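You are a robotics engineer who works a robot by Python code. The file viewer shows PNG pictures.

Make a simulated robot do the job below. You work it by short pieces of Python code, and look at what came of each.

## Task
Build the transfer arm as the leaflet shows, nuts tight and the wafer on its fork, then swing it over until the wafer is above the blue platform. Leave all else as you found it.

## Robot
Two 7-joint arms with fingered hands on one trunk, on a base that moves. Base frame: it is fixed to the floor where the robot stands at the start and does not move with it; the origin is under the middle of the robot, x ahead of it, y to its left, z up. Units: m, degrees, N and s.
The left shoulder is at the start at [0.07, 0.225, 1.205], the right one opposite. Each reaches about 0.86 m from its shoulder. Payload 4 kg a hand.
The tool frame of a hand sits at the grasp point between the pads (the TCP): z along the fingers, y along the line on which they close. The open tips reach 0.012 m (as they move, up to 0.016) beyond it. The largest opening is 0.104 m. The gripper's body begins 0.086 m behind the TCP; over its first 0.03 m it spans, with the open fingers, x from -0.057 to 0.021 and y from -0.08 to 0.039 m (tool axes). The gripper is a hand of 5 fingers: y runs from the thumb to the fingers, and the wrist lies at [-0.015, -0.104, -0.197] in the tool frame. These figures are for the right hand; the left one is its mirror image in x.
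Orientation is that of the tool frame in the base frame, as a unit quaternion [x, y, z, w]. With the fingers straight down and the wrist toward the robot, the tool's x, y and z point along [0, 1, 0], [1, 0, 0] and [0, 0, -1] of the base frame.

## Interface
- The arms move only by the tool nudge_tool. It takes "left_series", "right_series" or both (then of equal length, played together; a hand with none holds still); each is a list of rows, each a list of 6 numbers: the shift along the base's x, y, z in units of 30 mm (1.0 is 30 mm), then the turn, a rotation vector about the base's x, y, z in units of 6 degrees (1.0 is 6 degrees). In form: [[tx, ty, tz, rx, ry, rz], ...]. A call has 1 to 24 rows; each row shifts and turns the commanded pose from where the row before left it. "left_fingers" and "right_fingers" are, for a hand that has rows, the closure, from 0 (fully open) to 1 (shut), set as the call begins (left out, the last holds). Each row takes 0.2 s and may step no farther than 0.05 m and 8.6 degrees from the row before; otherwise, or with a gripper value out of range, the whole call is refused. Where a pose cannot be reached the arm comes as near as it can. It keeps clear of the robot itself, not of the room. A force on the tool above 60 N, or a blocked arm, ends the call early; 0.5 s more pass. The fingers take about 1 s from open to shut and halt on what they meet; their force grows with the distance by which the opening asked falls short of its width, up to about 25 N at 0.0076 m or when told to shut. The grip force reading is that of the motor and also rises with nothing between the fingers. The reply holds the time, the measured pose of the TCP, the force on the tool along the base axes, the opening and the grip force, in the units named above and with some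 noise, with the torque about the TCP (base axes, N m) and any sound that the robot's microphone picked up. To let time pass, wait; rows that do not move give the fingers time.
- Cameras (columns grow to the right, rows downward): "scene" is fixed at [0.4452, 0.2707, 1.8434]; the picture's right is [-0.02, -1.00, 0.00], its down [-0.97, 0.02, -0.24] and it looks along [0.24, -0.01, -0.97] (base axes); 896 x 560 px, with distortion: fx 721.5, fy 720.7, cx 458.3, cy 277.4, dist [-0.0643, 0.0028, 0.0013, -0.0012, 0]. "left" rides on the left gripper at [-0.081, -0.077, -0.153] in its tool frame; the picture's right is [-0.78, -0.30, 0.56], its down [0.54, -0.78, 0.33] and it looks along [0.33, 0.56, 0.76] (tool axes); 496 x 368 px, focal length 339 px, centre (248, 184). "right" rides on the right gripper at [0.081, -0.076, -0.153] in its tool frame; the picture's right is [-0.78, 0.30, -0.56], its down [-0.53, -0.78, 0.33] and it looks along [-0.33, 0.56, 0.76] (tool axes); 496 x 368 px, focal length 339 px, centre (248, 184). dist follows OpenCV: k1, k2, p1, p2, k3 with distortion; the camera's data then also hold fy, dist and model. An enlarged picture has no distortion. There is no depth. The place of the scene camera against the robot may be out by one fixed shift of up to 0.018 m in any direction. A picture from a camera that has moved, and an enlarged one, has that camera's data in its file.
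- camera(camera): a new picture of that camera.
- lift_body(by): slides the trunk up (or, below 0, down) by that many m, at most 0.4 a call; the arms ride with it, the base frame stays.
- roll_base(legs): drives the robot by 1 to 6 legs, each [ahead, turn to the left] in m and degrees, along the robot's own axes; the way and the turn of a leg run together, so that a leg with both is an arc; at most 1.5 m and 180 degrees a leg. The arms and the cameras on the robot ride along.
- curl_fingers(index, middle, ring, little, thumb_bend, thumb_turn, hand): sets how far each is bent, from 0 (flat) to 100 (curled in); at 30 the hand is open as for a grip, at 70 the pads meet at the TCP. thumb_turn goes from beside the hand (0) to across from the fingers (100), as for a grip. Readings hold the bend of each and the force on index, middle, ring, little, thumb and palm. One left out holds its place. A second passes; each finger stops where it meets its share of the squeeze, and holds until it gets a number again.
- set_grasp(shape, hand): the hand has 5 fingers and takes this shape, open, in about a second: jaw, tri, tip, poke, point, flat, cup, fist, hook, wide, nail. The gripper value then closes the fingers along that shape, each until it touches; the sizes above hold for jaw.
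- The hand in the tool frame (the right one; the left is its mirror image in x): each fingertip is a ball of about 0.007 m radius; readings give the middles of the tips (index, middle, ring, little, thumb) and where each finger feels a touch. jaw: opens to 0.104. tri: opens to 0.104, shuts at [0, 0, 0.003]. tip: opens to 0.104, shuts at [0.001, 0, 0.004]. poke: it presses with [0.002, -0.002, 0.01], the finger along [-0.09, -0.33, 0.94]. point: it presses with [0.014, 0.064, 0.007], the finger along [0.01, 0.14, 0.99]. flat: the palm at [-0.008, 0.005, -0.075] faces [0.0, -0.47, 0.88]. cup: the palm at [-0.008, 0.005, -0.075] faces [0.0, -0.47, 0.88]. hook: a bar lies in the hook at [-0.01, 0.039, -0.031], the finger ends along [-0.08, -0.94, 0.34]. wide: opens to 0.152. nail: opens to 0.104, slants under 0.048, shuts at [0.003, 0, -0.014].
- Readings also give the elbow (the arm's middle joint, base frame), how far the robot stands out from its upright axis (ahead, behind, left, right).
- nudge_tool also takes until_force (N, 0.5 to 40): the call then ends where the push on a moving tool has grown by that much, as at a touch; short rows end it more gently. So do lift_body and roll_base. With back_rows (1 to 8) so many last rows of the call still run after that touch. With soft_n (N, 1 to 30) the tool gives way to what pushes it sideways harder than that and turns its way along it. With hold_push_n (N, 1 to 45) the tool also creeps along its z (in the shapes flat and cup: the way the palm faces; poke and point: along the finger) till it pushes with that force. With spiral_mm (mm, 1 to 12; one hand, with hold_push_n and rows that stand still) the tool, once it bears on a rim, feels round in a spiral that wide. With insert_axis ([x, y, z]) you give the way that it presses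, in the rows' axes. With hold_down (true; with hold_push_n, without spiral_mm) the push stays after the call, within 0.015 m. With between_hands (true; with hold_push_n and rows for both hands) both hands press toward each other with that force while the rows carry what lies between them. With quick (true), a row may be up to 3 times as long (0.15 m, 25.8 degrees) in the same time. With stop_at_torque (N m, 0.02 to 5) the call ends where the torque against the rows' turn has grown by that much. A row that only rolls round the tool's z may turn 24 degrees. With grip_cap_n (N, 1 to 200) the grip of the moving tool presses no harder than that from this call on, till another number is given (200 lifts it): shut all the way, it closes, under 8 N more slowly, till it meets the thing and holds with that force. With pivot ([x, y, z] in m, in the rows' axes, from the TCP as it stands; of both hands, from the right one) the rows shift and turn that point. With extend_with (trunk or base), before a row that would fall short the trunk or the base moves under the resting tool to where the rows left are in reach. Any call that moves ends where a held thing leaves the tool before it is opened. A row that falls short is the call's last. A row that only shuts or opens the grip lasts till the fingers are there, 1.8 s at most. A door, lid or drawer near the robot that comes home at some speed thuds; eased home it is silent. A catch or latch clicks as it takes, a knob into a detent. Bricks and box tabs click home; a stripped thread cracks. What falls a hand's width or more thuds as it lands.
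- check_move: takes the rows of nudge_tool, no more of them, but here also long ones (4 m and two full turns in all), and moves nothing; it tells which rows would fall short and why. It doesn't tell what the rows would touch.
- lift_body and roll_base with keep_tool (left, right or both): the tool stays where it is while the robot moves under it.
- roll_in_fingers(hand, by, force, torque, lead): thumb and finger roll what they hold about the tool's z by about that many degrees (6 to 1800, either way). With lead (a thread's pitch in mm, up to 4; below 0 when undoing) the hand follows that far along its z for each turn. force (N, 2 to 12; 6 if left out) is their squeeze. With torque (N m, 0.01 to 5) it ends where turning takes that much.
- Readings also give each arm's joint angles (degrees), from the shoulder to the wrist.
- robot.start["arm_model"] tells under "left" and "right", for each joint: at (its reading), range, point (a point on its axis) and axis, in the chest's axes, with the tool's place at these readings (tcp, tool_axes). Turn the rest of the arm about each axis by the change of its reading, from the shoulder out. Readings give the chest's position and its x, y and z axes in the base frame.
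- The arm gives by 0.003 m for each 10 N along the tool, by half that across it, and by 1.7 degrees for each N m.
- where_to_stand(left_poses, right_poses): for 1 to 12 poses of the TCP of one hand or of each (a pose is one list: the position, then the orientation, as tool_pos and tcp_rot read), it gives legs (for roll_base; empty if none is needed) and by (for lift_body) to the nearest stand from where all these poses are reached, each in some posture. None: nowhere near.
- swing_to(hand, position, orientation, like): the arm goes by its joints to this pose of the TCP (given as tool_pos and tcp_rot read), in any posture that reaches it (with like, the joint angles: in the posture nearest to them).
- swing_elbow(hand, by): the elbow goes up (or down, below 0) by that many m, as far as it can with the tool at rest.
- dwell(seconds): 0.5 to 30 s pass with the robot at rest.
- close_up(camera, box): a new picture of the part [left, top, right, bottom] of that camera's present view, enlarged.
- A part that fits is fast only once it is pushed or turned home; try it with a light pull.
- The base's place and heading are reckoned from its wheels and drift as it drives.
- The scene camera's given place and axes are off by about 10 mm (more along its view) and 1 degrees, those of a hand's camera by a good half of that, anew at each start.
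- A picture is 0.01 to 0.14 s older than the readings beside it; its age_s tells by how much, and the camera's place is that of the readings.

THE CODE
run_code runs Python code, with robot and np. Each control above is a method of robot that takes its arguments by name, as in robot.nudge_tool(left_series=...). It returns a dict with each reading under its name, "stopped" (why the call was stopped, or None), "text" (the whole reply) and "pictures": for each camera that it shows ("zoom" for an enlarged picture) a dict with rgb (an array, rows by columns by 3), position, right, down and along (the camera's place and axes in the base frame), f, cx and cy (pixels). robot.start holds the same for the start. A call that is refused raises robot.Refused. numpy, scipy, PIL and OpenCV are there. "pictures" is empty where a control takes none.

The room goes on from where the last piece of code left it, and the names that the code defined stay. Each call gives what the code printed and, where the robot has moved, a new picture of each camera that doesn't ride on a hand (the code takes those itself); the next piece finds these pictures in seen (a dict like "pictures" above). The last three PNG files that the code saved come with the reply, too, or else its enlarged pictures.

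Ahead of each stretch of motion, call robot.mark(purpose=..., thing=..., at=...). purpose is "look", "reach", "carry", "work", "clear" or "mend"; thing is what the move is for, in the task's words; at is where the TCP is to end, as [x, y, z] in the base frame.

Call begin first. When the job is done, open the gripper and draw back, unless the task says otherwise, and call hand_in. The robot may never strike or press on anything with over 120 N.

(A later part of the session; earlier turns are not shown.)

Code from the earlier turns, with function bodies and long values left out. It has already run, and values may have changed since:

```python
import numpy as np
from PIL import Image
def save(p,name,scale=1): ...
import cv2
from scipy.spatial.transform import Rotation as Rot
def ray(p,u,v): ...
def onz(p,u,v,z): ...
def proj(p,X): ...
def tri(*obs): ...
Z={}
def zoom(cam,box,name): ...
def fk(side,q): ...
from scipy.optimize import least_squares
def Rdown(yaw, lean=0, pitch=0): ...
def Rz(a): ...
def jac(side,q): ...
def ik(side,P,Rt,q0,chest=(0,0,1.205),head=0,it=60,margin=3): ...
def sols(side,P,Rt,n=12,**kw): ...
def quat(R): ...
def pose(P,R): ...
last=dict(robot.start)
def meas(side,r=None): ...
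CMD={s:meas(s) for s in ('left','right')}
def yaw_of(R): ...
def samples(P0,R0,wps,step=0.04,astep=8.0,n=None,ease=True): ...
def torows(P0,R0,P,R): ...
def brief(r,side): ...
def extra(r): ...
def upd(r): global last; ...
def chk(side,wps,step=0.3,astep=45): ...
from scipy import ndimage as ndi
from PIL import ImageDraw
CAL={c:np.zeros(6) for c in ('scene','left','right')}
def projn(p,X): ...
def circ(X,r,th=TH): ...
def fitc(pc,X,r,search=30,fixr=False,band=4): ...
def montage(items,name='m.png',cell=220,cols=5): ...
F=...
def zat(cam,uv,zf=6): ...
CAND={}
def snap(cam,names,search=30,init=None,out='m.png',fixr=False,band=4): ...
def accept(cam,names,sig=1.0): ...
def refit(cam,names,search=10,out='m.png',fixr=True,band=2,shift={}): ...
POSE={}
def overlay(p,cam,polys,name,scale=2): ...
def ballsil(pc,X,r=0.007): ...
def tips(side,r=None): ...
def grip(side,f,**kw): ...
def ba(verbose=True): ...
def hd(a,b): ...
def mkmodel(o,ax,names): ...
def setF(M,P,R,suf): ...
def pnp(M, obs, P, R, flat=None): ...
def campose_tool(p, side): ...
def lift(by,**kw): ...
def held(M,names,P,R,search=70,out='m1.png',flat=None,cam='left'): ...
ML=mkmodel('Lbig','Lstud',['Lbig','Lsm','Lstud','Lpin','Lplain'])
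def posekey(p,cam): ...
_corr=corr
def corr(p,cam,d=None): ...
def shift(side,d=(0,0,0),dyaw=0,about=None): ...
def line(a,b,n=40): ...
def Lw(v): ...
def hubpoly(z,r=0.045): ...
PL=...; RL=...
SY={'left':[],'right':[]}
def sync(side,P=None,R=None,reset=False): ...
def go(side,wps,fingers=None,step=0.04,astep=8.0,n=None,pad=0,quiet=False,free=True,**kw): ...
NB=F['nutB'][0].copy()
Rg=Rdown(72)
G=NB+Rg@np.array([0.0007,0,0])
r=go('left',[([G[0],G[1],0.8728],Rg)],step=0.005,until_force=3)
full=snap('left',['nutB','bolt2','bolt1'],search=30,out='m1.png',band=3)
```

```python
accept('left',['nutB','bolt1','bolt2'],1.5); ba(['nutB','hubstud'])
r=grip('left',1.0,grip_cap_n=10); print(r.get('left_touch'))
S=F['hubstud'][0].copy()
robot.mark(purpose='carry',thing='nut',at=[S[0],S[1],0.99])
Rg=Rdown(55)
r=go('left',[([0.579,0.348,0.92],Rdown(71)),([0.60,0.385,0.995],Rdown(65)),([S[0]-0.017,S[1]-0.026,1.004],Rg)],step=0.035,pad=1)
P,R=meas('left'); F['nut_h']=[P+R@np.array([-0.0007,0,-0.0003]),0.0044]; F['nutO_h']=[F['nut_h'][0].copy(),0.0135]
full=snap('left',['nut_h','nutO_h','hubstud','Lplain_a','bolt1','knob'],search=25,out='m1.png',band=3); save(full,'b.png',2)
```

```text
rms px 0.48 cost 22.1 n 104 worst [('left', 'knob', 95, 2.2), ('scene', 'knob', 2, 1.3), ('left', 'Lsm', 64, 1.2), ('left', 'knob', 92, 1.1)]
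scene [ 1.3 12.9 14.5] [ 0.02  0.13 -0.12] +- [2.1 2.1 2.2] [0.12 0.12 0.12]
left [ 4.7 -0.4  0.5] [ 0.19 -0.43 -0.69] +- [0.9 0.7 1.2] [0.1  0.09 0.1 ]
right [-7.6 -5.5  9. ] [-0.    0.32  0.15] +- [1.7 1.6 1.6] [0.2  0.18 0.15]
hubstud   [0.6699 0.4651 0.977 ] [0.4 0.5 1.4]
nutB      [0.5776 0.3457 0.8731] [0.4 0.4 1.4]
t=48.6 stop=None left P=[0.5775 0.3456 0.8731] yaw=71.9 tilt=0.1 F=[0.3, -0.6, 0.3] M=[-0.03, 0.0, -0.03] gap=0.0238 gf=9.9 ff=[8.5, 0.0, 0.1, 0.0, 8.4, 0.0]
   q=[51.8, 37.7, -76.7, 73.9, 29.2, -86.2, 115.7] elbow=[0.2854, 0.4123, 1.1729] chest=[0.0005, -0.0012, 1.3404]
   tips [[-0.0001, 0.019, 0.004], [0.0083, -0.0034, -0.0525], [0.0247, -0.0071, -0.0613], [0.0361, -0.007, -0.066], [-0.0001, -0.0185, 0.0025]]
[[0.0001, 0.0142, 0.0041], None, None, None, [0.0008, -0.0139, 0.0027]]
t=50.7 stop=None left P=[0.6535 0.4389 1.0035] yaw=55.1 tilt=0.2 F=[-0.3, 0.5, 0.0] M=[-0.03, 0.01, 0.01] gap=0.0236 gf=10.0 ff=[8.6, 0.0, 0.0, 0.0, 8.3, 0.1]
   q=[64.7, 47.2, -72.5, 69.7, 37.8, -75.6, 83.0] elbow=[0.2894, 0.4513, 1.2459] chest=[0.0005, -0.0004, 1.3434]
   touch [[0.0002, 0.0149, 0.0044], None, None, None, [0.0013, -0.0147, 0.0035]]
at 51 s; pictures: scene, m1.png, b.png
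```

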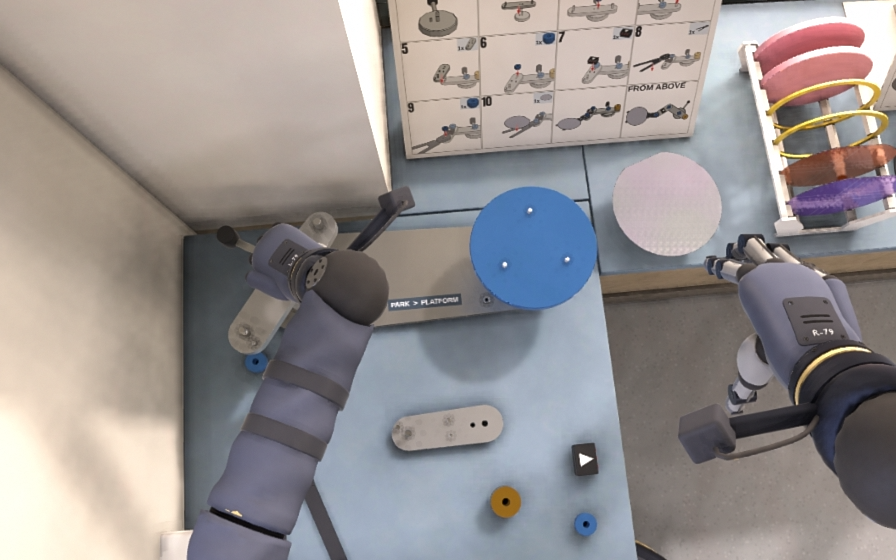

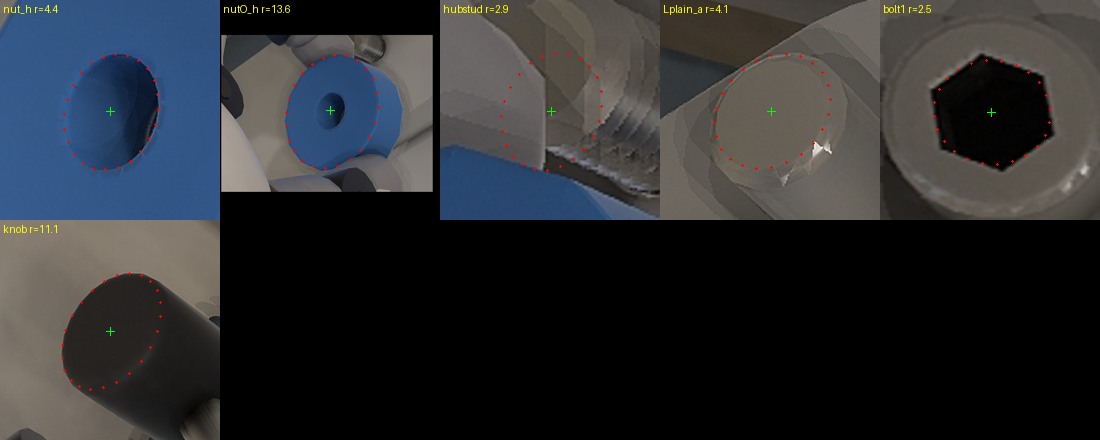

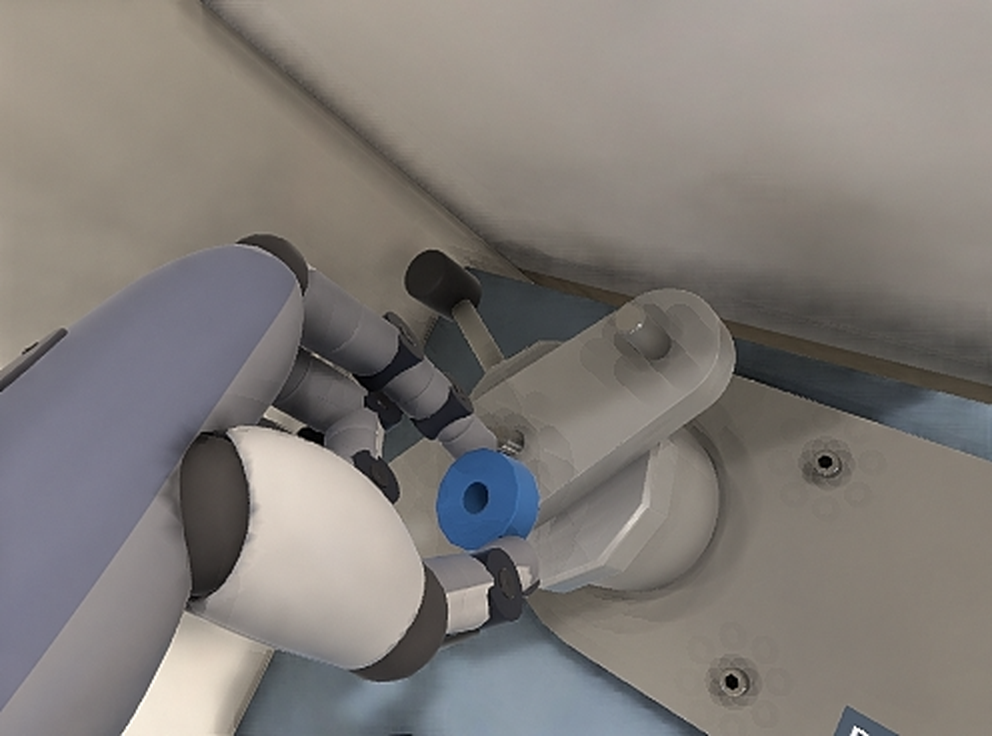

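```python
def locate(cam,names,sig=1.5):
    cs=[CAND[(cam,n)] for n in names]; key=posekey(cs[0]['p'],cam)
    def res(d):
        e=[(projn(_corr(c['p'],cam,CAL[cam]+d),F[c['name']][0])[0]-c['uv'])/(sig*(2 if c['name']=='knob' else 1)) for c in cs]
        return np.r_[np.concatenate(e),d[:3]/0.0008,d[3:]/0.001]
    s=least_squares(res,np.zeros(6),x_scale=1e-3,loss='soft_l1'); POSE[key]=s.x; print('locate',(s.x[:3]*1000).round(2),np.degrees(s.x[3:]).round(2),s.fun[:2*len(cs)].round(1))
def cx(cam,n,z):
    c=CAND[(cam,n)]; return onz(corr(c['p'],cam),*c['uv'],z)
def toolfrom(full,side):
    q=_corr(full,side,POSE.get(posekey(full,side),np.zeros(6))); return campose_tool(q,side)
locate('left',['bolt1','knob','Lplain_a'])
Pt,Rt=toolfrom(full,'left'); print(Pt,CMD['left'][0])
zt=CMD['left'][0][2]+0.0001
N1=cx('left','nut_h',zt);N2=cx('left','nutO_h',zt); print(N1,N2,Rt.T@(N1-CMD['left'][0]))
d=S-(N1+N2)/2; P,R=CMD['left']; print(d)
r=go('left',[([P[0]+0.7*d[0],P[1]+0.7*d[1],1.002],R),([P[0]+d[0],P[1]+d[1],0.998],Rdown(55))],step=0.015,pad=1)
P,R=meas('left'); F['nut_h'][0]=P+R@np.array([-0.0007,0,-0.0003]); F['nutO_h'][0]=F['nut_h'][0].copy()
full=snap('left',['nut_h','nutO_h','Lplain_a','bolt1','knob'],search=25,out='m1.png',band=3); save(full,'b.png',2)
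locate('left',['bolt1','knob','Lplain_a']); zt=CMD['left'][0][2]+0.0001; print(cx('left','nut_h',zt),cx('left','nutO_h',zt),S)
```

```text
locate [-1.65  0.45  0.01] [ 0.01 -0.   -0.02] [ 0.5 -0.6 -0.2 -0.6 -0.5  0.9]
[0.6544 0.4389 1.0034] [0.653  0.439  1.0039]
[0.6537 0.4401 1.004 ] [0.6539 0.4401 1.004 ] [ 0.0001  0.0013 -0.0001]
[ 0.0162  0.025  -0.0271]
t=51.9 stop=None left P=[0.6694 0.4644 0.9969] yaw=55.1 tilt=0.3 F=[-0.3, -0.2, -0.4] M=[0.02, 0.01, 0.0] gap=0.0236 gf=9.8 ff=[8.7, 0.1, 0.0, 0.1, 8.4, 0.0]
   q=[65.1, 45.2, -71.8, 61.4, 38.5, -71.1, 78.3] elbow=[0.2955, 0.448, 1.2474] chest=[0.0007, -0.0001, 1.3434]
   touch [[-0.0001, 0.0138, 0.0038], None, None, None, [0.0011, -0.0141, 0.003]]
locate [-0.26 -0.19 -0.77] [-0.    0.02 -0.01] [ 0.7  0.1  0.2 -0.  -0.6 -0.1]
[0.6692 0.4651 0.998 ] [0.6695 0.465  0.998 ] [0.6699 0.4651 0.977 ]
at 52 s; pictures: scene, m1.png, b.png
```

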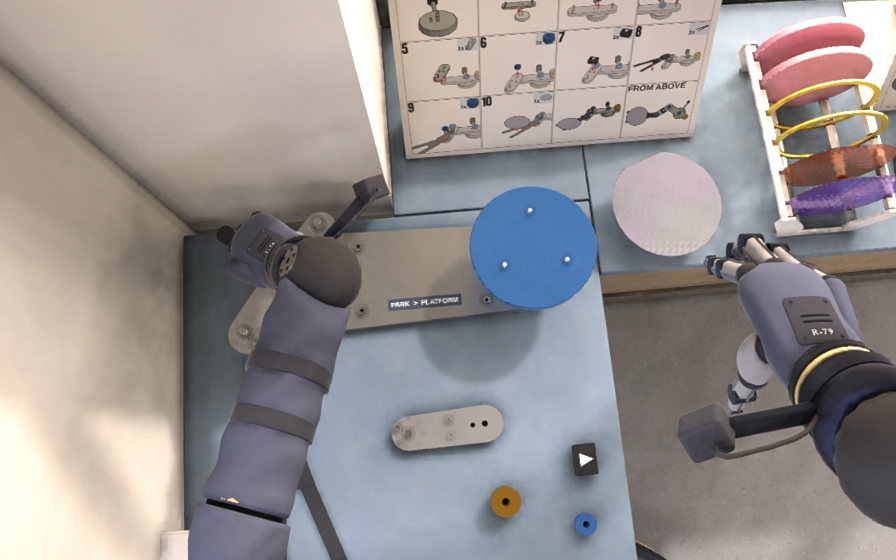

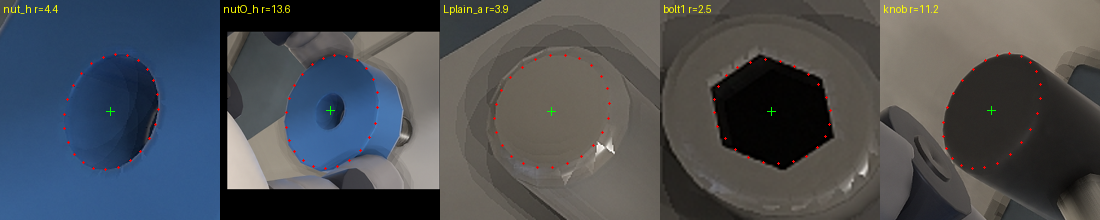

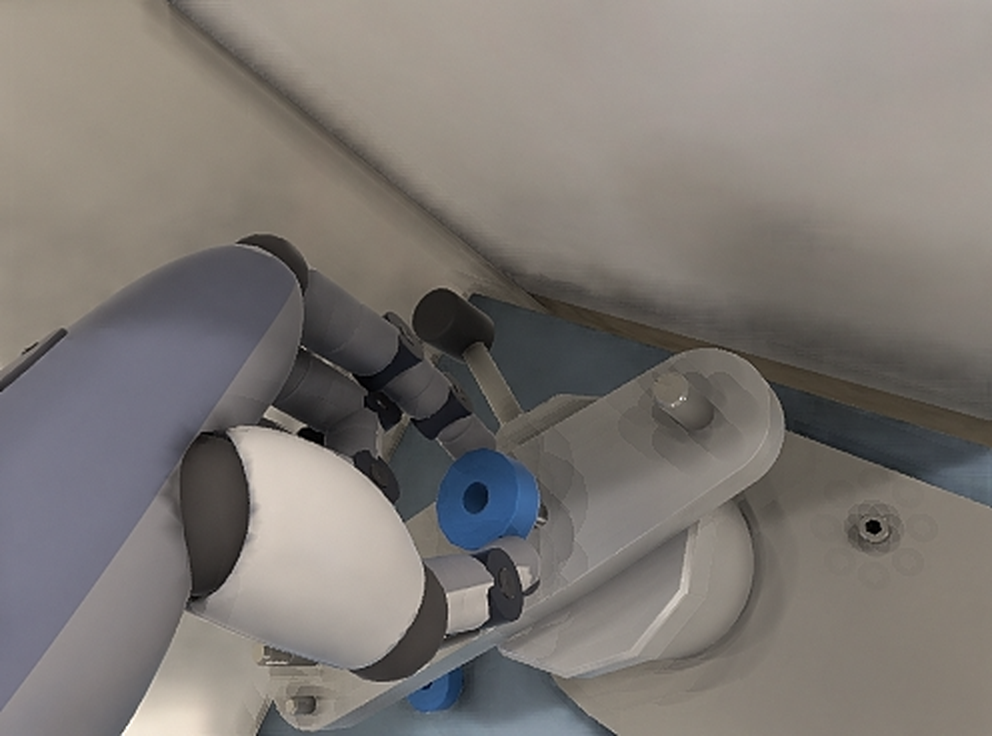

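```python
P,R=CMD['left']
r=go('left',[([P[0]+0.0005,P[1],0.982],R)],step=0.002,until_force=2.5)
P,R=meas('left'); F['nut_h'][0]=P+R@np.array([-0.0007,0,-0.0003]); F['nutO_h'][0]=F['nut_h'][0].copy()
full=snap('left',['nut_h','nutO_h','Lplain_a','bolt1','knob'],search=25,out='m1.png',band=3); save(full,'b.png',2)
locate('left',['bolt1','knob','Lplain_a'])
def onaxis(cam,n,S):
    c=CAND[(cam,n)]; o,d=ray(corr(c['p'],cam),*c['uv']); t=((S-o)[:2]@d[:2])/(d[:2]@d[:2]); X=o+t*d; return X[2],1000*np.linalg.norm((X-S)[:2])
print(onaxis('left','nut_h',S),onaxis('left','nutO_h',S),toolfrom(full,'left')[0])
```

```text
t=53.9 stop=stopped in row 7 (left hand): the force on the tool changed by as much as was asked; the commanded pose now lies on the row's line, as far along as the tool got left P=[0.6702 0.4656 0.988 ] yaw=55.1 tilt=0.1 F=[0.8, 0.3, -0.4] M=[0.02, 0.0, 0.0] gap=0.0235 gf=10.2 ff=[9.7, 0.0, 0.0, 0.1, 8.6, 0.1]
   q=[64.3, 44.6, -71.7, 60.1, 37.9, -69.9, 78.5] elbow=[0.2914, 0.4456, 1.24] chest=[0.0006, -0.0005, 1.3434]
   touch [[-0.0003, 0.0133, 0.0043], None, None, None, [0.0014, -0.014, 0.0037]]
locate [ 0.52  0.8  -0.41] [-0.02  0.01  0.02] [ 0.   0.5  0.2  0.   0.  -0.2]
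(np.float64(0.9887778042622145), np.float64(0.051254376237709245)) (np.float64(0.988651548202142), np.float64(0.09545100028248518)) [0.6704 0.4647 0.9871]
at 54 s; pictures: scene, m1.png, b.png
```

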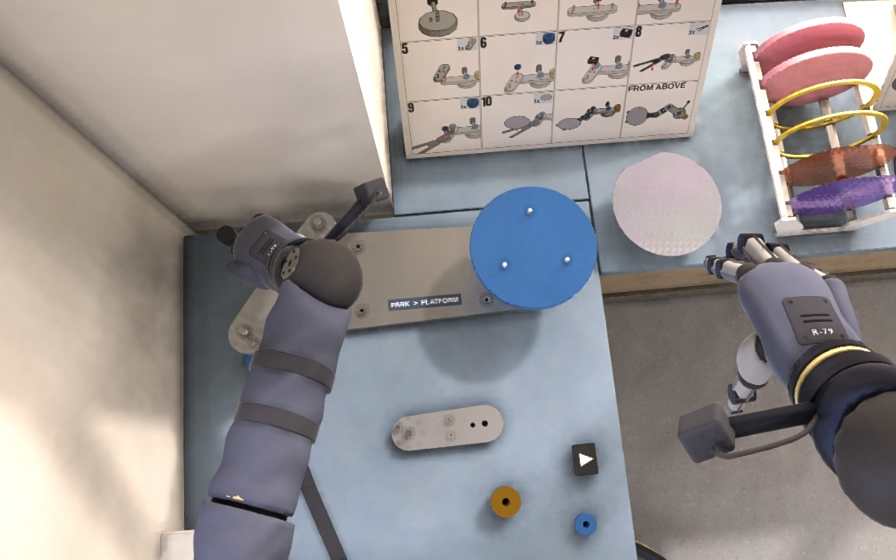

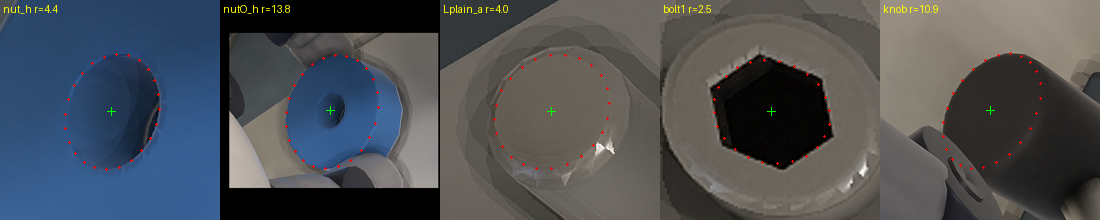

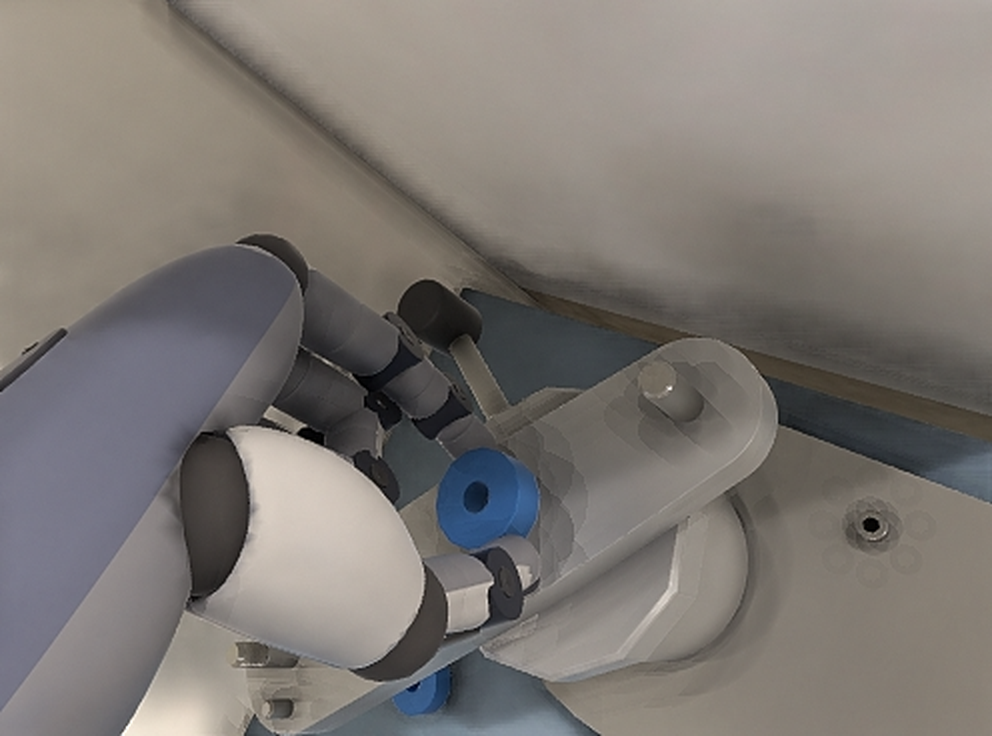

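```python
robot.mark(purpose='work',thing='nut',at=[S[0],S[1],0.983])
def roll(**kw):
    r=upd(robot.roll_in_fingers(hand='left',**kw)); brief(r,'left'); extra(r)
    print('  ',[ (k,r[k]) for k in r if k not in robot.start and k not in('left_touch',)])
    CMD['left']=meas('left'); SY['left']=[]; return r
def nutz(S,refs,z=None):
    P,R=meas('left'); F['nut_h'][0]=np.array([S[0],S[1],z or P[2]+0.001]); F['nutO_h'][0]=F['nut_h'][0].copy()
    full=snap('left',['nut_h','nutO_h']+refs,search=25,out='m1.png',band=3); save(full,'b.png',2)
    locate('left',refs); print('nut top',onaxis('left','nut_h',S),onaxis('left','nutO_h',S),'tool',toolfrom(full,'left')[0])
r=roll(by=360,lead=1.25,torque=0.2,force=6)
nutz(S,['bolt1','knob','Lplain_a'])
```

```text
t=74.3 stop=None left P=[0.6693 0.4638 0.9856] yaw=55.1 tilt=0.2 F=[0.0, 0.2, 0.5] M=[0.04, 0.0, 0.0] gap=0.0326 gf=0.0 ff=[0.1, 0.0, 0.1, 0.1, 0.1, 0.0]
   q=[64.1, 44.6, -71.7, 60.3, 37.8, -69.9, 78.7] elbow=[0.2914, 0.4456, 1.24] chest=[0.0007, -0.0003, 1.3434]
   [('fingers rolled', 357.0), ('strokes', 10)]
locate [-0.39  0.97 -0.67] [-0.01  0.   -0.01] [ 0.3 -0.  -0.5  0.2 -0.2  0.1]
nut top (np.float64(0.9870855506238077), np.float64(0.23462400704074635)) (np.float64(0.9869411943682929), np.float64(0.2569937501715455)) tool [0.6697 0.4644 0.9854]
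at 74 s; pictures: scene, m1.png, b.png
```

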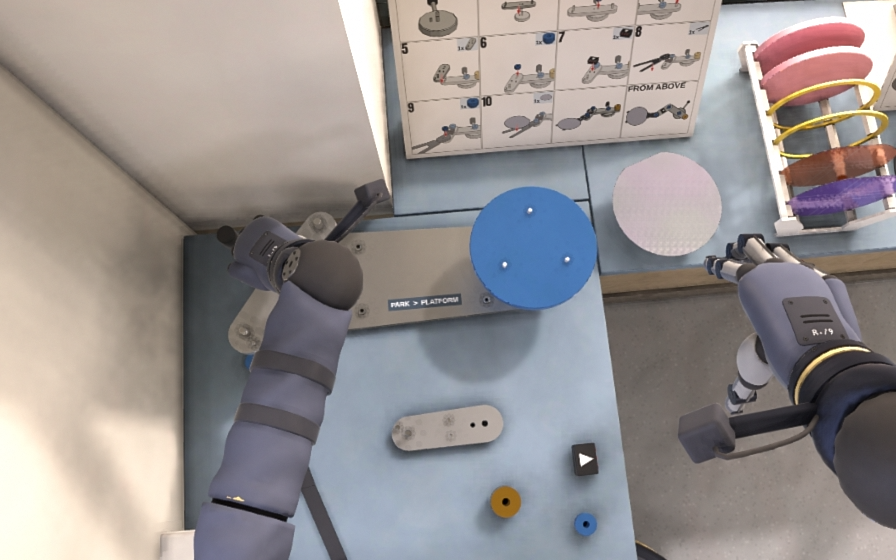

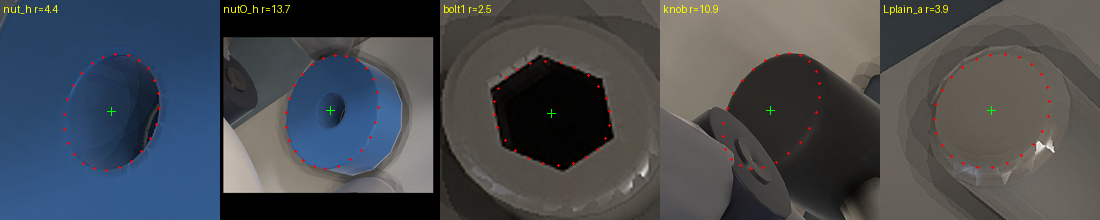

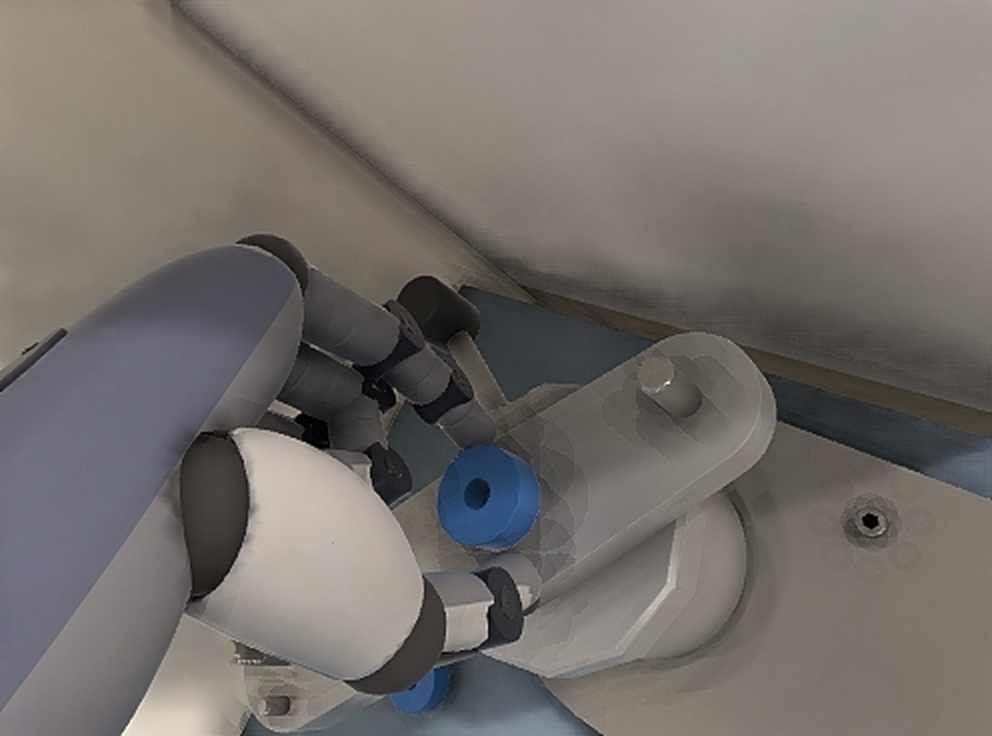

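```python
r=roll(by=1200,lead=1.0,torque=0.2,force=6); print(r['text'].split('\n')[-3:])
nutz(S,['bolt1','Lplain_a'])
```

```text
t=151.7 stop=None left P=[0.6603 0.4543 0.9856] yaw=-15.4 tilt=1.2 F=[-0.1, -0.1, 0.9] M=[0.0, 0.02, -0.01] gap=0.0361 gf=0.0 ff=[0.0, 0.0, 0.1, 0.0, 0.1, 0.0]
   q=[54.6, 50.8, -53.2, 54.6, 83.1, -48.9, -23.7] elbow=[0.2571, 0.4707, 1.2254] chest=[0.0008, -0.0003, 1.3432]
   [('left_mean force', [-0.83, -0.95, -0.36]), ('right_mean force', [-0.08, -0.17, 0.01]), ('fingers rolled', 1006.0), ('strokes', 26)]
['chest axes: [[1.0, 0.0, -0.0002], [0.0, 1.0, -0.0002], [0.0002, 0.0002, 1.0]]', 'fingers rolled: 1006.0', 'strokes: 26']
locate [-1.11 -0.58 -0.26] [ 0.02 -0.01 -0.01] [ 0.3 -0.6 -0.4  0.3]
nut top (np.float64(0.9841231389538897), np.float64(0.051147788906295476)) (np.float64(0.983849516775323), np.float64(0.024935049790888064)) tool [0.6619 0.4542 0.9853]
at 152 s; pictures: scene, m1.png, b.png
```

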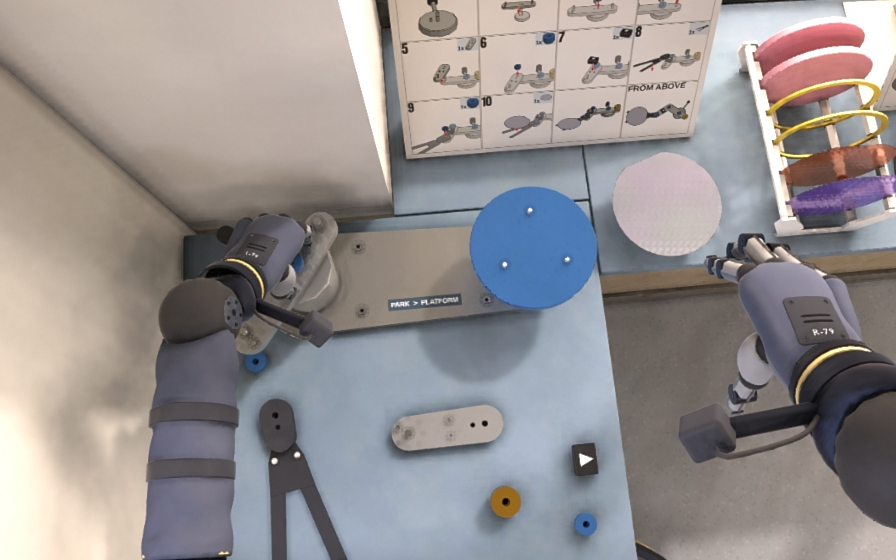

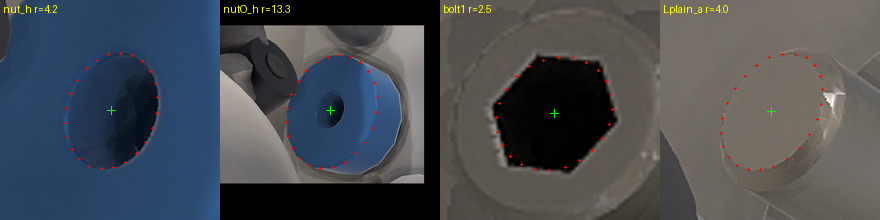

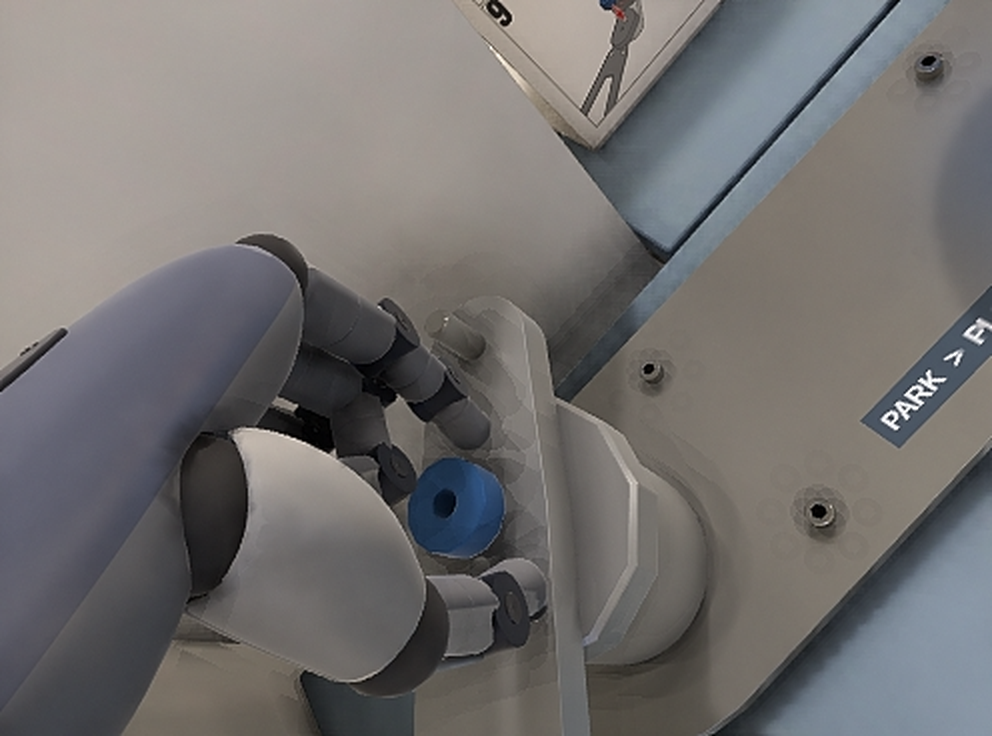

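```python
print(r['text']); print(r['stopped'])
zoom('left',[190,215,273,290],'t')
zoom('scene',[250,225,350,300],'t2')
```

```text
time_s: 151.7
left_tool_pos: [0.6603, 0.4543, 0.9856]
left_tcp_rot: [0.796, 0.606, -0.005, 0.009]
left_contact_force: [-0.1, -0.1, 0.9]
left_mean force: [-0.83, -0.95, -0.36]
left_moment: [0.0, 0.02, -0.01]
left_finger_gap: 0.0361
left_grasp_force: 0.0
left_shape: tip
left_bend: [56.0, 93.0, 95.0, 96.0, 56.0, 100.0]
left_finger forces: [0.0, 0.0, 0.1, 0.0, 0.1, 0.0]
left_fingertips: [[0.0003, 0.0252, 0.0045], [0.0092, -0.0042, -0.0483], [0.0246, -0.007, -0.0549], [0.0364, -0.0081, -0.0614], [-0.0003, -0.0257, 0.0023]]
left_joint angles: [54.6, 50.8, -53.2, 54.6, 83.1, -48.9, -23.7]
left_elbow: [0.2571, 0.4707, 1.2254]
right_tool_pos: [0.5314, 0.0427, 1.244]
right_tcp_rot: [0.707, 0.707, 0.0, 0.0]
right_contact_force: [0.1, -0.7, -0.1]
right_mean force: [-0.08, -0.17, 0.01]
right_moment: [0.03, -0.02, 0.0]
right_finger_gap: 0.1036
right_grasp_force: 0.1
right_shape: jaw
right_bend: [30.0, 30.0, 30.0, 30.0, 30.0, 97.0]
right_finger forces: [0.0, 0.0, 0.1, 0.0, 0.0, 0.1]
right_fingertips: [[0.0059, 0.058, 0.0025], [-0.011, 0.0599, 0.0043], [-0.0287, 0.0591, -0.0002], [-0.0428, 0.0564, -0.019], [-0.0005, -0.0587, 0.0016]]
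right_joint angles: [88.0, 10.1, -70.1, 99.0, -127.4, 104.8, -103.2]
right_elbow: [0.398, -0.2686, 1.3357]
trunk travel left (down, up): [-0.838, 0.102]
robot x, y, heading: [0.0005, -0.0029, 0.1]
stands out: [0.708, 0.27, 0.553, 0.326]
chest position: [0.0008, -0.0003, 1.3432]
chest axes: [[1.0, 0.0, -0.0002], [0.0, 1.0, -0.0002], [0.0002, 0.0002, 1.0]]
fingers rolled: 1006.0
strokes: 26
None
at 152 s; pictures: t.png, t2.png
```

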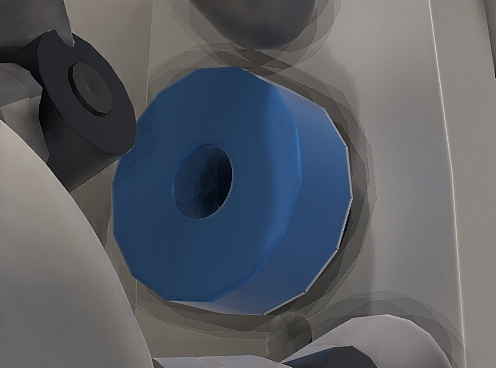

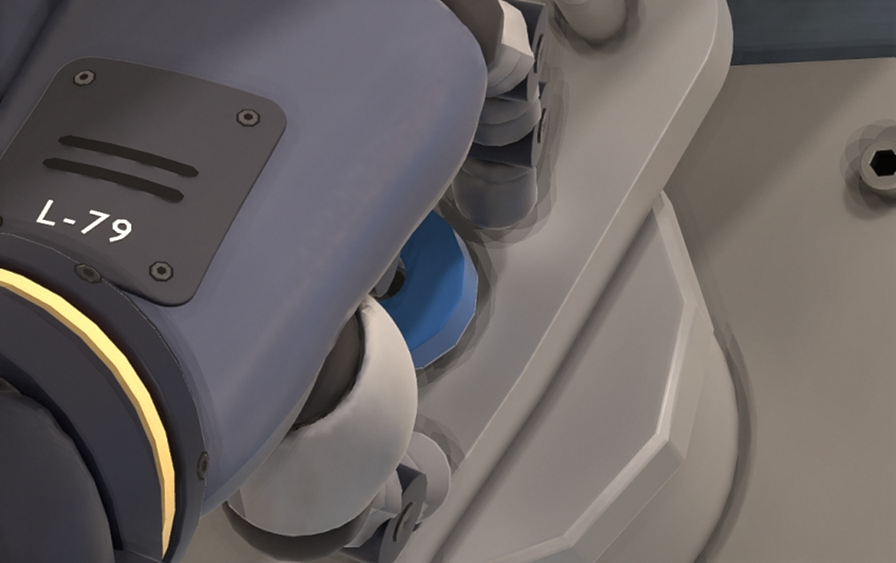

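```python
robot.mark(purpose='mend',thing='nut',at=[S[0],S[1],0.984])
r=go('left',[([0.666,0.461,1.002],Rdown(-5)),([S[0],S[1],1.012],Rdown(58))],step=0.02,pad=1)
r=upd(robot.set_grasp(shape='tri',hand='left')); brief(r,'left'); sync('left'); print(r['left_fingertips'],r['left_bend'])
r=go('left',[([S[0],S[1],1.003],Rdown(58))],fingers=0.58,step=0.004,pad=1,grip_cap_n=200); print(r['left_fingertips'])
nutz(S,['bolt1','Lplain_a'],z=0.984)
```

```text
t=154.8 stop=None left P=[0.671  0.4649 1.0128] yaw=57.7 tilt=0.1 F=[0.1, -0.5, -0.1] M=[0.01, 0.01, -0.01] gap=0.0358 gf=0.1 ff=[0.0, 0.0, 0.0, 0.0, 0.0, 0.0]
   q=[60.7, 42.6, -58.7, 61.2, 31.1, -77.3, 75.2] elbow=[0.3007, 0.4387, 1.2254] chest=[-0.0008, 0.0003, 1.3408]
t=155.7 stop=None left P=[0.6709 0.4653 1.0129] yaw=57.7 tilt=0.0 F=[-0.2, 0.0, -0.5] M=[0.04, -0.01, -0.01] gap=0.0936 gf=0.1 ff=[0.0, 0.0, 0.0, 0.0, 0.0, 0.0]
   q=[60.7, 42.7, -58.7, 61.2, 31.1, -77.3, 75.2] elbow=[0.3007, 0.4387, 1.2254] chest=[-0.0008, 0.0003, 1.3408]
[[-0.0081, 0.0566, 0.0032], [0.009, 0.0517, 0.0039], [0.0246, -0.007, -0.0549], [0.0364, -0.0081, -0.0614], [-0.0002, -0.0575, 0.0021]] [32.0, 35.0, 95.0, 96.0, 33.0, 98.0]
t=157.4 stop=None left P=[0.6716 0.4651 1.0035] yaw=58.2 tilt=0.1 F=[-0.8, 0.2, -0.1] M=[-0.01, -0.03, -0.02] gap=0.0411 gf=0.1 ff=[0.0, 0.1, 0.0, 0.0, 0.0, 0.1]
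   q=[59.9, 42.3, -58.8, 60.5, 30.6, -76.6, 76.0] elbow=[0.2973, 0.4325, 1.2215] chest=[-0.0008, 0.0002, 1.3408]
[[-0.0087, 0.0262, 0.004], [0.009, 0.028, 0.0027], [0.0247, -0.0072, -0.0562], [0.0364, -0.0081, -0.0614], [-0.0002, -0.0265, 0.0031]]
locate [-1.05 -0.36 -0.83] [-0.02  0.01  0.02] [ 0.2  1.  -0.3 -0.7]
nut top (np.float64(0.983918296611225), np.float64(0.11860844954404402)) (np.float64(0.9837170280191345), np.float64(0.1413009676889732)) tool [0.671  0.4644 1.0031]
at 157 s; pictures: scene, m1.png, b.png
```

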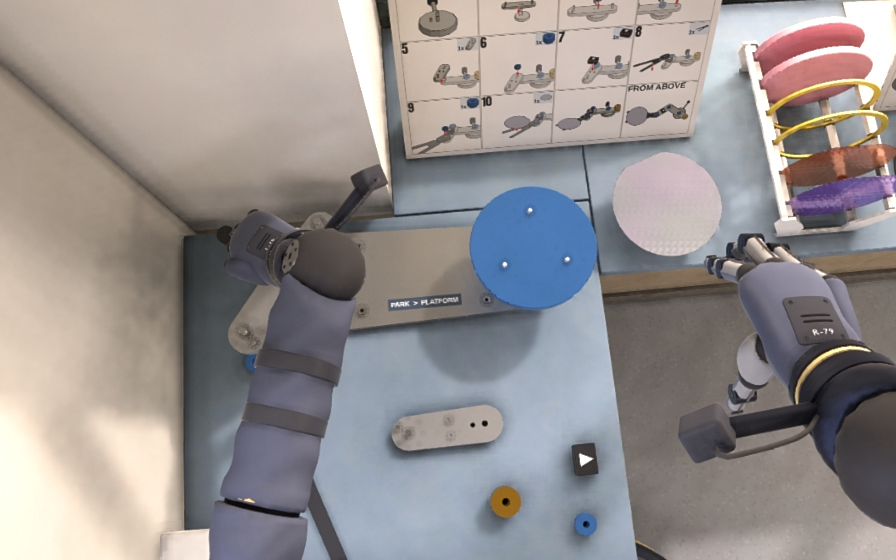

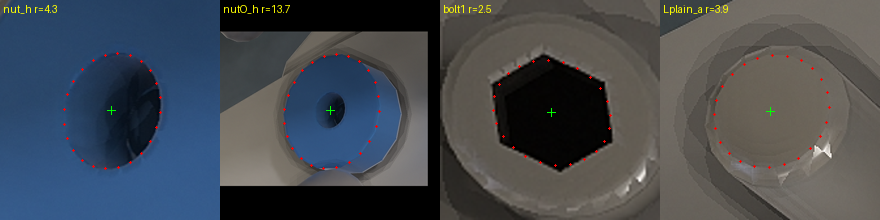

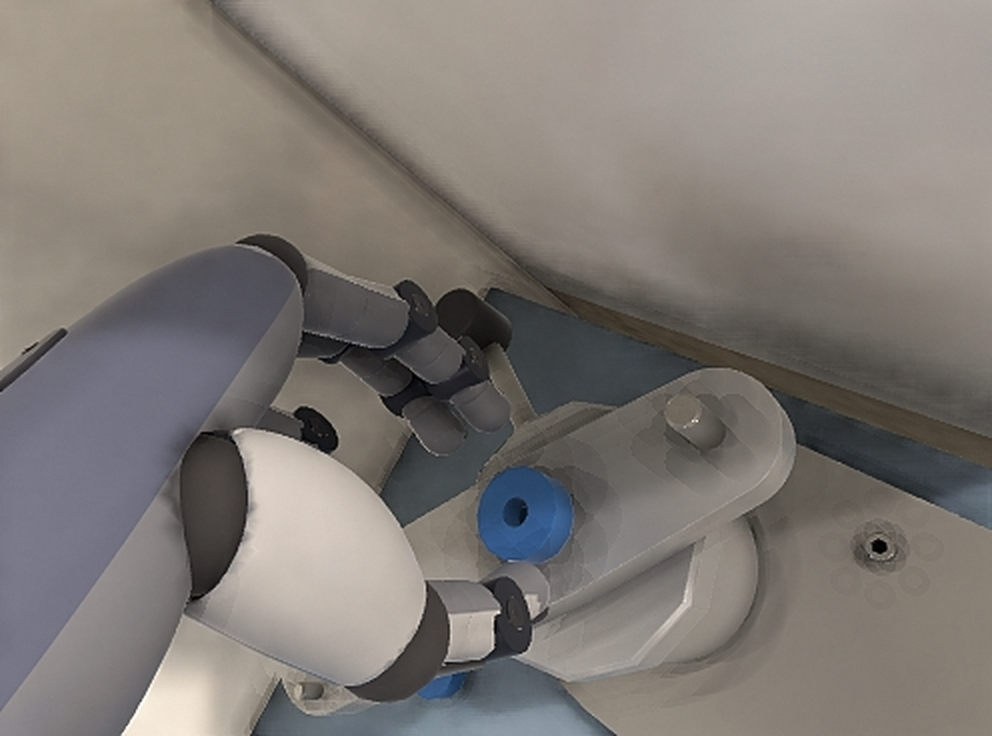

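```python
def polyang(n='nutO_h',cam='left',z=None,S=None):
    c=CAND[(cam,n)]; p=dict(c['p']); p['rgb']=c['rgb']; pc=corr(p,cam); X=c['X'] if z is None else cx(cam,n,z)
    im=ndi.gaussian_filter(np.sqrt(pc['rgb'].astype(float)),(0.8,0.8,0)); th=np.radians(np.arange(0,360,1.0)); rr=np.arange(c['r']-0.0006,c['r']+0.0007,0.00003)
    V=np.array([[ndi.map_coordinates(im[...,k],projn(pc,circ(X,r,th)).T[::-1],order=1) for k in range(3)] for r in rr])
    g=np.linalg.norm(np.gradient(V,axis=0),axis=1); rad=rr[g.argmax(0)]; w=np.minimum(g.max(0),np.percentile(g.max(0),60))**2
    rad=rad-ndi.uniform_filter1d(rad,26,mode='wrap'); a=(w*np.clip(rad,-3e-4,3e-4)*np.exp(14j*th)).sum()/w.sum()
    return round(float(np.degrees(np.angle(a))/14%(360/14)),1),round(abs(a)*1000,3)
print('angle',polyang())
Rg=Rdown(58); G=S-0.0006*Rg[:,1]
r=go('left',[([G[0],G[1],0.9830],Rg)],step=0.006,until_force=3)
r=grip('left',1.0); print(r.get('left_touch'))
robot.mark(purpose='work',thing='nut',at=[S[0],S[1],0.983])
def twist(deg,tq,per=2.0):
    n=int(round(abs(deg)/per)); rows=[[0,0,0,0,0,deg/n/6]]*n; y0=yaw_of(meas('left')[1])
    r=upd(robot.nudge_tool(left_series=rows,stop_at_torque=tq)); brief(r,'left'); extra(r); print('  turned',yaw_of(meas('left')[1])-y0,r.get('left_touch'))
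    CMD['left']=meas('left'); SY['left']=[]; return r
r=twist(-30,0.35)
nutz(S,['bolt1','Lplain_a'],z=0.984); print('angle',polyang())
```

```text
angle (20.1, np.float64(0.007))
t=158.7 stop=None left P=[0.6687 0.4638 0.9834] yaw=58.1 tilt=0.1 F=[0.4, 0.1, 1.0] M=[0.01, -0.01, 0.05] gap=0.0437 gf=0.0 ff=[0.1, 0.1, 0.0, 0.0, 0.0, 0.0]
   q=[58.3, 41.4, -58.9, 58.9, 29.7, -74.5, 76.8] elbow=[0.2991, 0.4314, 1.2139] chest=[-0.0009, 0.0003, 1.3408]
t=160.6 stop=None left P=[0.6697 0.4638 0.982 ] yaw=58.2 tilt=0.0 F=[-0.1, 1.7, 1.0] M=[0.03, 0.0, 0.0] gap=0.0217 gf=17.6 ff=[7.1, 8.7, 0.1, 0.0, 14.2, 0.1]
   q=[58.3, 41.3, -58.9, 59.0, 29.5, -74.5, 76.9] elbow=[0.2991, 0.4314, 1.2139] chest=[-0.0009, 0.0006, 1.3408]
   tips [[-0.0087, 0.0183, 0.0044], [0.0089, 0.0186, 0.0045], [0.0246, -0.007, -0.0608], [0.0354, -0.0059, -0.0669], [0.0002, -0.0174, 0.0023]]
[[-0.0065, 0.0136, 0.0042], [0.0078, 0.0131, 0.0037], None, None, [0.0001, -0.0112, 0.0017]]
t=164.8 stop=None left P=[0.6695 0.4642 0.982 ] yaw=28.7 tilt=0.4 F=[-1.5, -1.5, 0.5] M=[-0.01, -0.02, 0.24] gap=0.0206 gf=25.4 ff=[9.1, 15.6, 0.0, 0.0, 25.6, 0.1]
   q=[55.7, 49.1, -59.5, 64.3, 41.7, -56.6, 48.8] elbow=[0.2679, 0.4613, 1.2224] chest=[0.0003, 0.0002, 1.3434]
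  turned -29.542060453126147 [[-0.006, 0.0129, 0.0035], [0.0076, 0.0136, 0.0029], None, None, [-0.0008, -0.013, 0.002]]
locate [-1.09 -0.08  0.  ] [ 0.01 -0.   -0.02] [ 0.3 -0.6 -0.4  0.4]
nut top (np.float64(0.9840449048698656), np.float64(0.10282591636113712)) (np.float64(0.9841994768103467), np.float64(0.04004568417414271)) tool [0.6693 0.4635 0.9832]
angle (14.8, np.float64(0.026))
at 165 s; pictures: scene, m1.png, b.png
```

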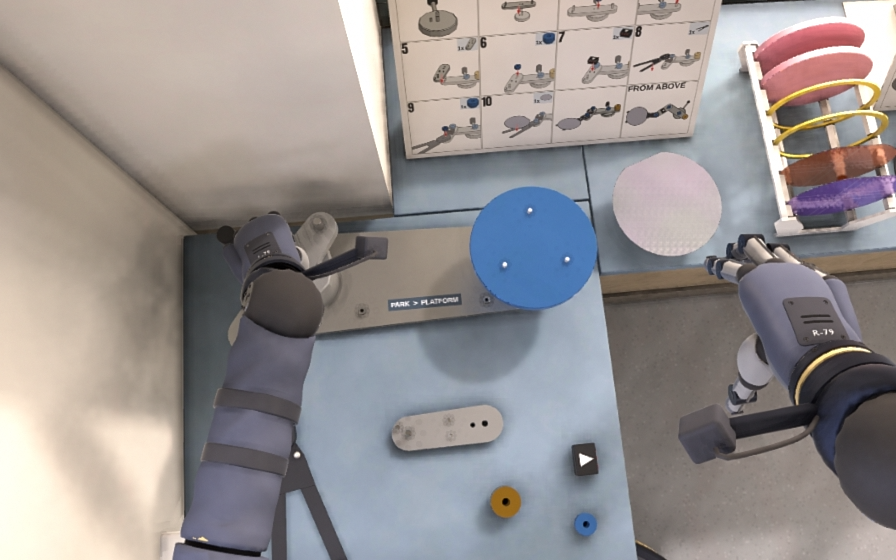

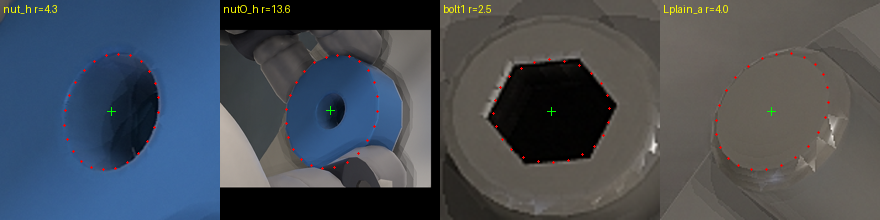

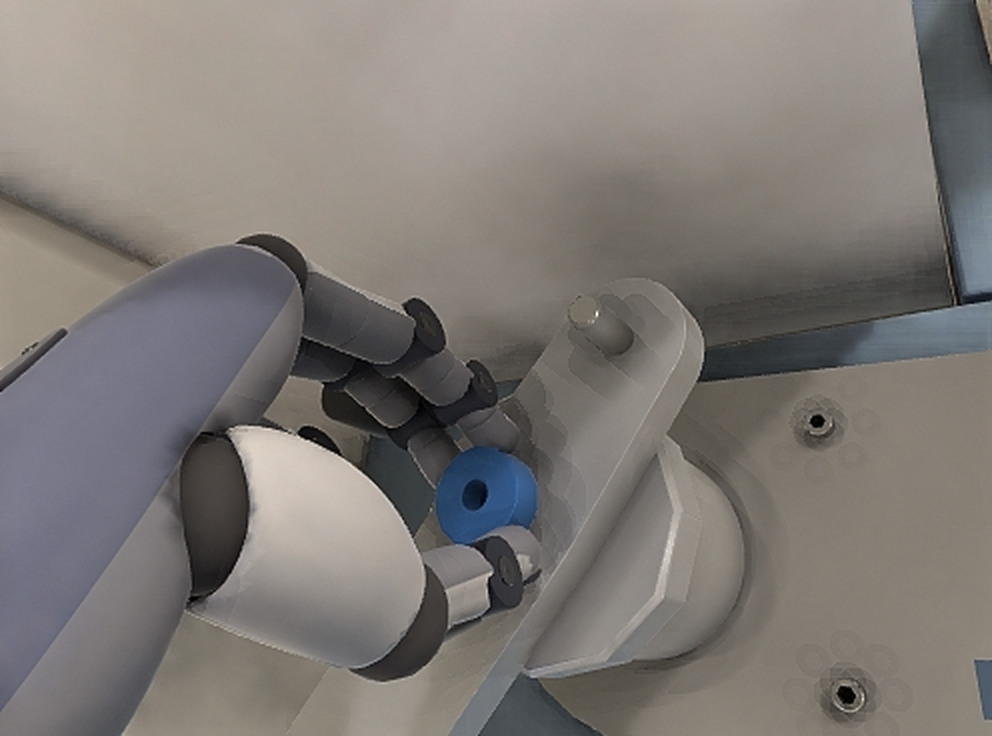

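```python
def rect(p,cam,X,h=0.02,n=500):
    pc=corr(p,cam); g=np.linspace(h,-h,n); XX,YY=np.meshgrid(g,g,indexing='ij')
    uv=projn(pc,np.c_[X[0]+XX.ravel(),X[1]+YY.ravel(),np.full(n*n,X[2])]).reshape(n,n,2).astype(np.float32)
    return cv2.remap(p['rgb'],uv[...,0],uv[...,1],cv2.INTER_CUBIC)
def cpic(cam,n):
    c=CAND[(cam,n)]; p=dict(c['p']); p['rgb']=c['rgb']; return p
def showrect(lst,name='a.png'):
    ims=[]
    for p,cam,X in lst:
        a=rect(p,cam,X); a=(255*(a/255.)**0.7).astype(np.uint8); im=Image.fromarray(a); d=ImageDraw.Draw(im)
        for t in range(0,360,10):
            c,s=np.cos(np.radians(t)),np.sin(np.radians(t)); k=250/0.02
            d.line([250-s*k*0.0155,250-c*k*0.0155,250-s*k*0.017,250-c*k*0.017],fill=(255,255,0))
            if t%30==0: d.text((250-s*k*0.0185-8,250-c*k*0.0185-5),str(t),fill=(255,255,0))
        ims.append(np.array(im))
    Image.fromarray(np.hstack(ims)).save(name)
XN=np.array([S[0],S[1],0.984]); pA=cpic('left','nutO_h')
showrect([(Z['t'],'left',XN),(pA,'left',XN)])
```

```text
at 165 s; pictures: a.png
```

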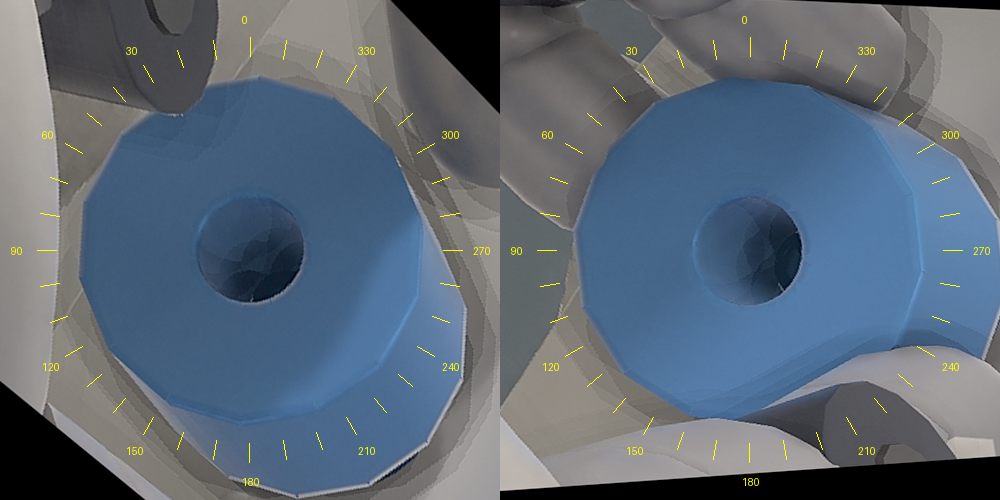

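```python
r=twist(-16,0.17)
nutz(S,['bolt1','Lplain_a'],z=0.984); pB=cpic('left','nutO_h')
showrect([(pA,'left',XN),(pB,'left',XN)])
```

```text
t=166.9 stop=None left P=[0.6697 0.4642 0.9822] yaw=12.8 tilt=0.2 F=[-2.8, 0.5, 0.0] M=[-0.01, 0.01, 0.37] gap=0.0199 gf=25.4 ff=[9.0, 17.1, 0.0, 0.0, 24.5, 0.0]
   q=[55.2, 51.0, -58.6, 62.3, 54.3, -48.6, 26.1] elbow=[0.2583, 0.4677, 1.2281] chest=[0.0001, 0.0002, 1.3434]
  turned -15.90959866997396 [[-0.0064, 0.0131, 0.0041], [0.0067, 0.0133, 0.0037], None, None, [0.0007, -0.0135, 0.0019]]
locate [-0.34  0.78  0.13] [-0.01 -0.01 -0.  ] [-0.  -0.  -0.   0.2]
nut top (np.float64(0.9839435710681592), np.float64(0.16886773078303635)) (np.float64(0.9842457372676557), np.float64(0.12054027054943794)) tool [0.6694 0.4636 0.9832]
at 167 s; pictures: scene, m1.png, b.png, a.png
```

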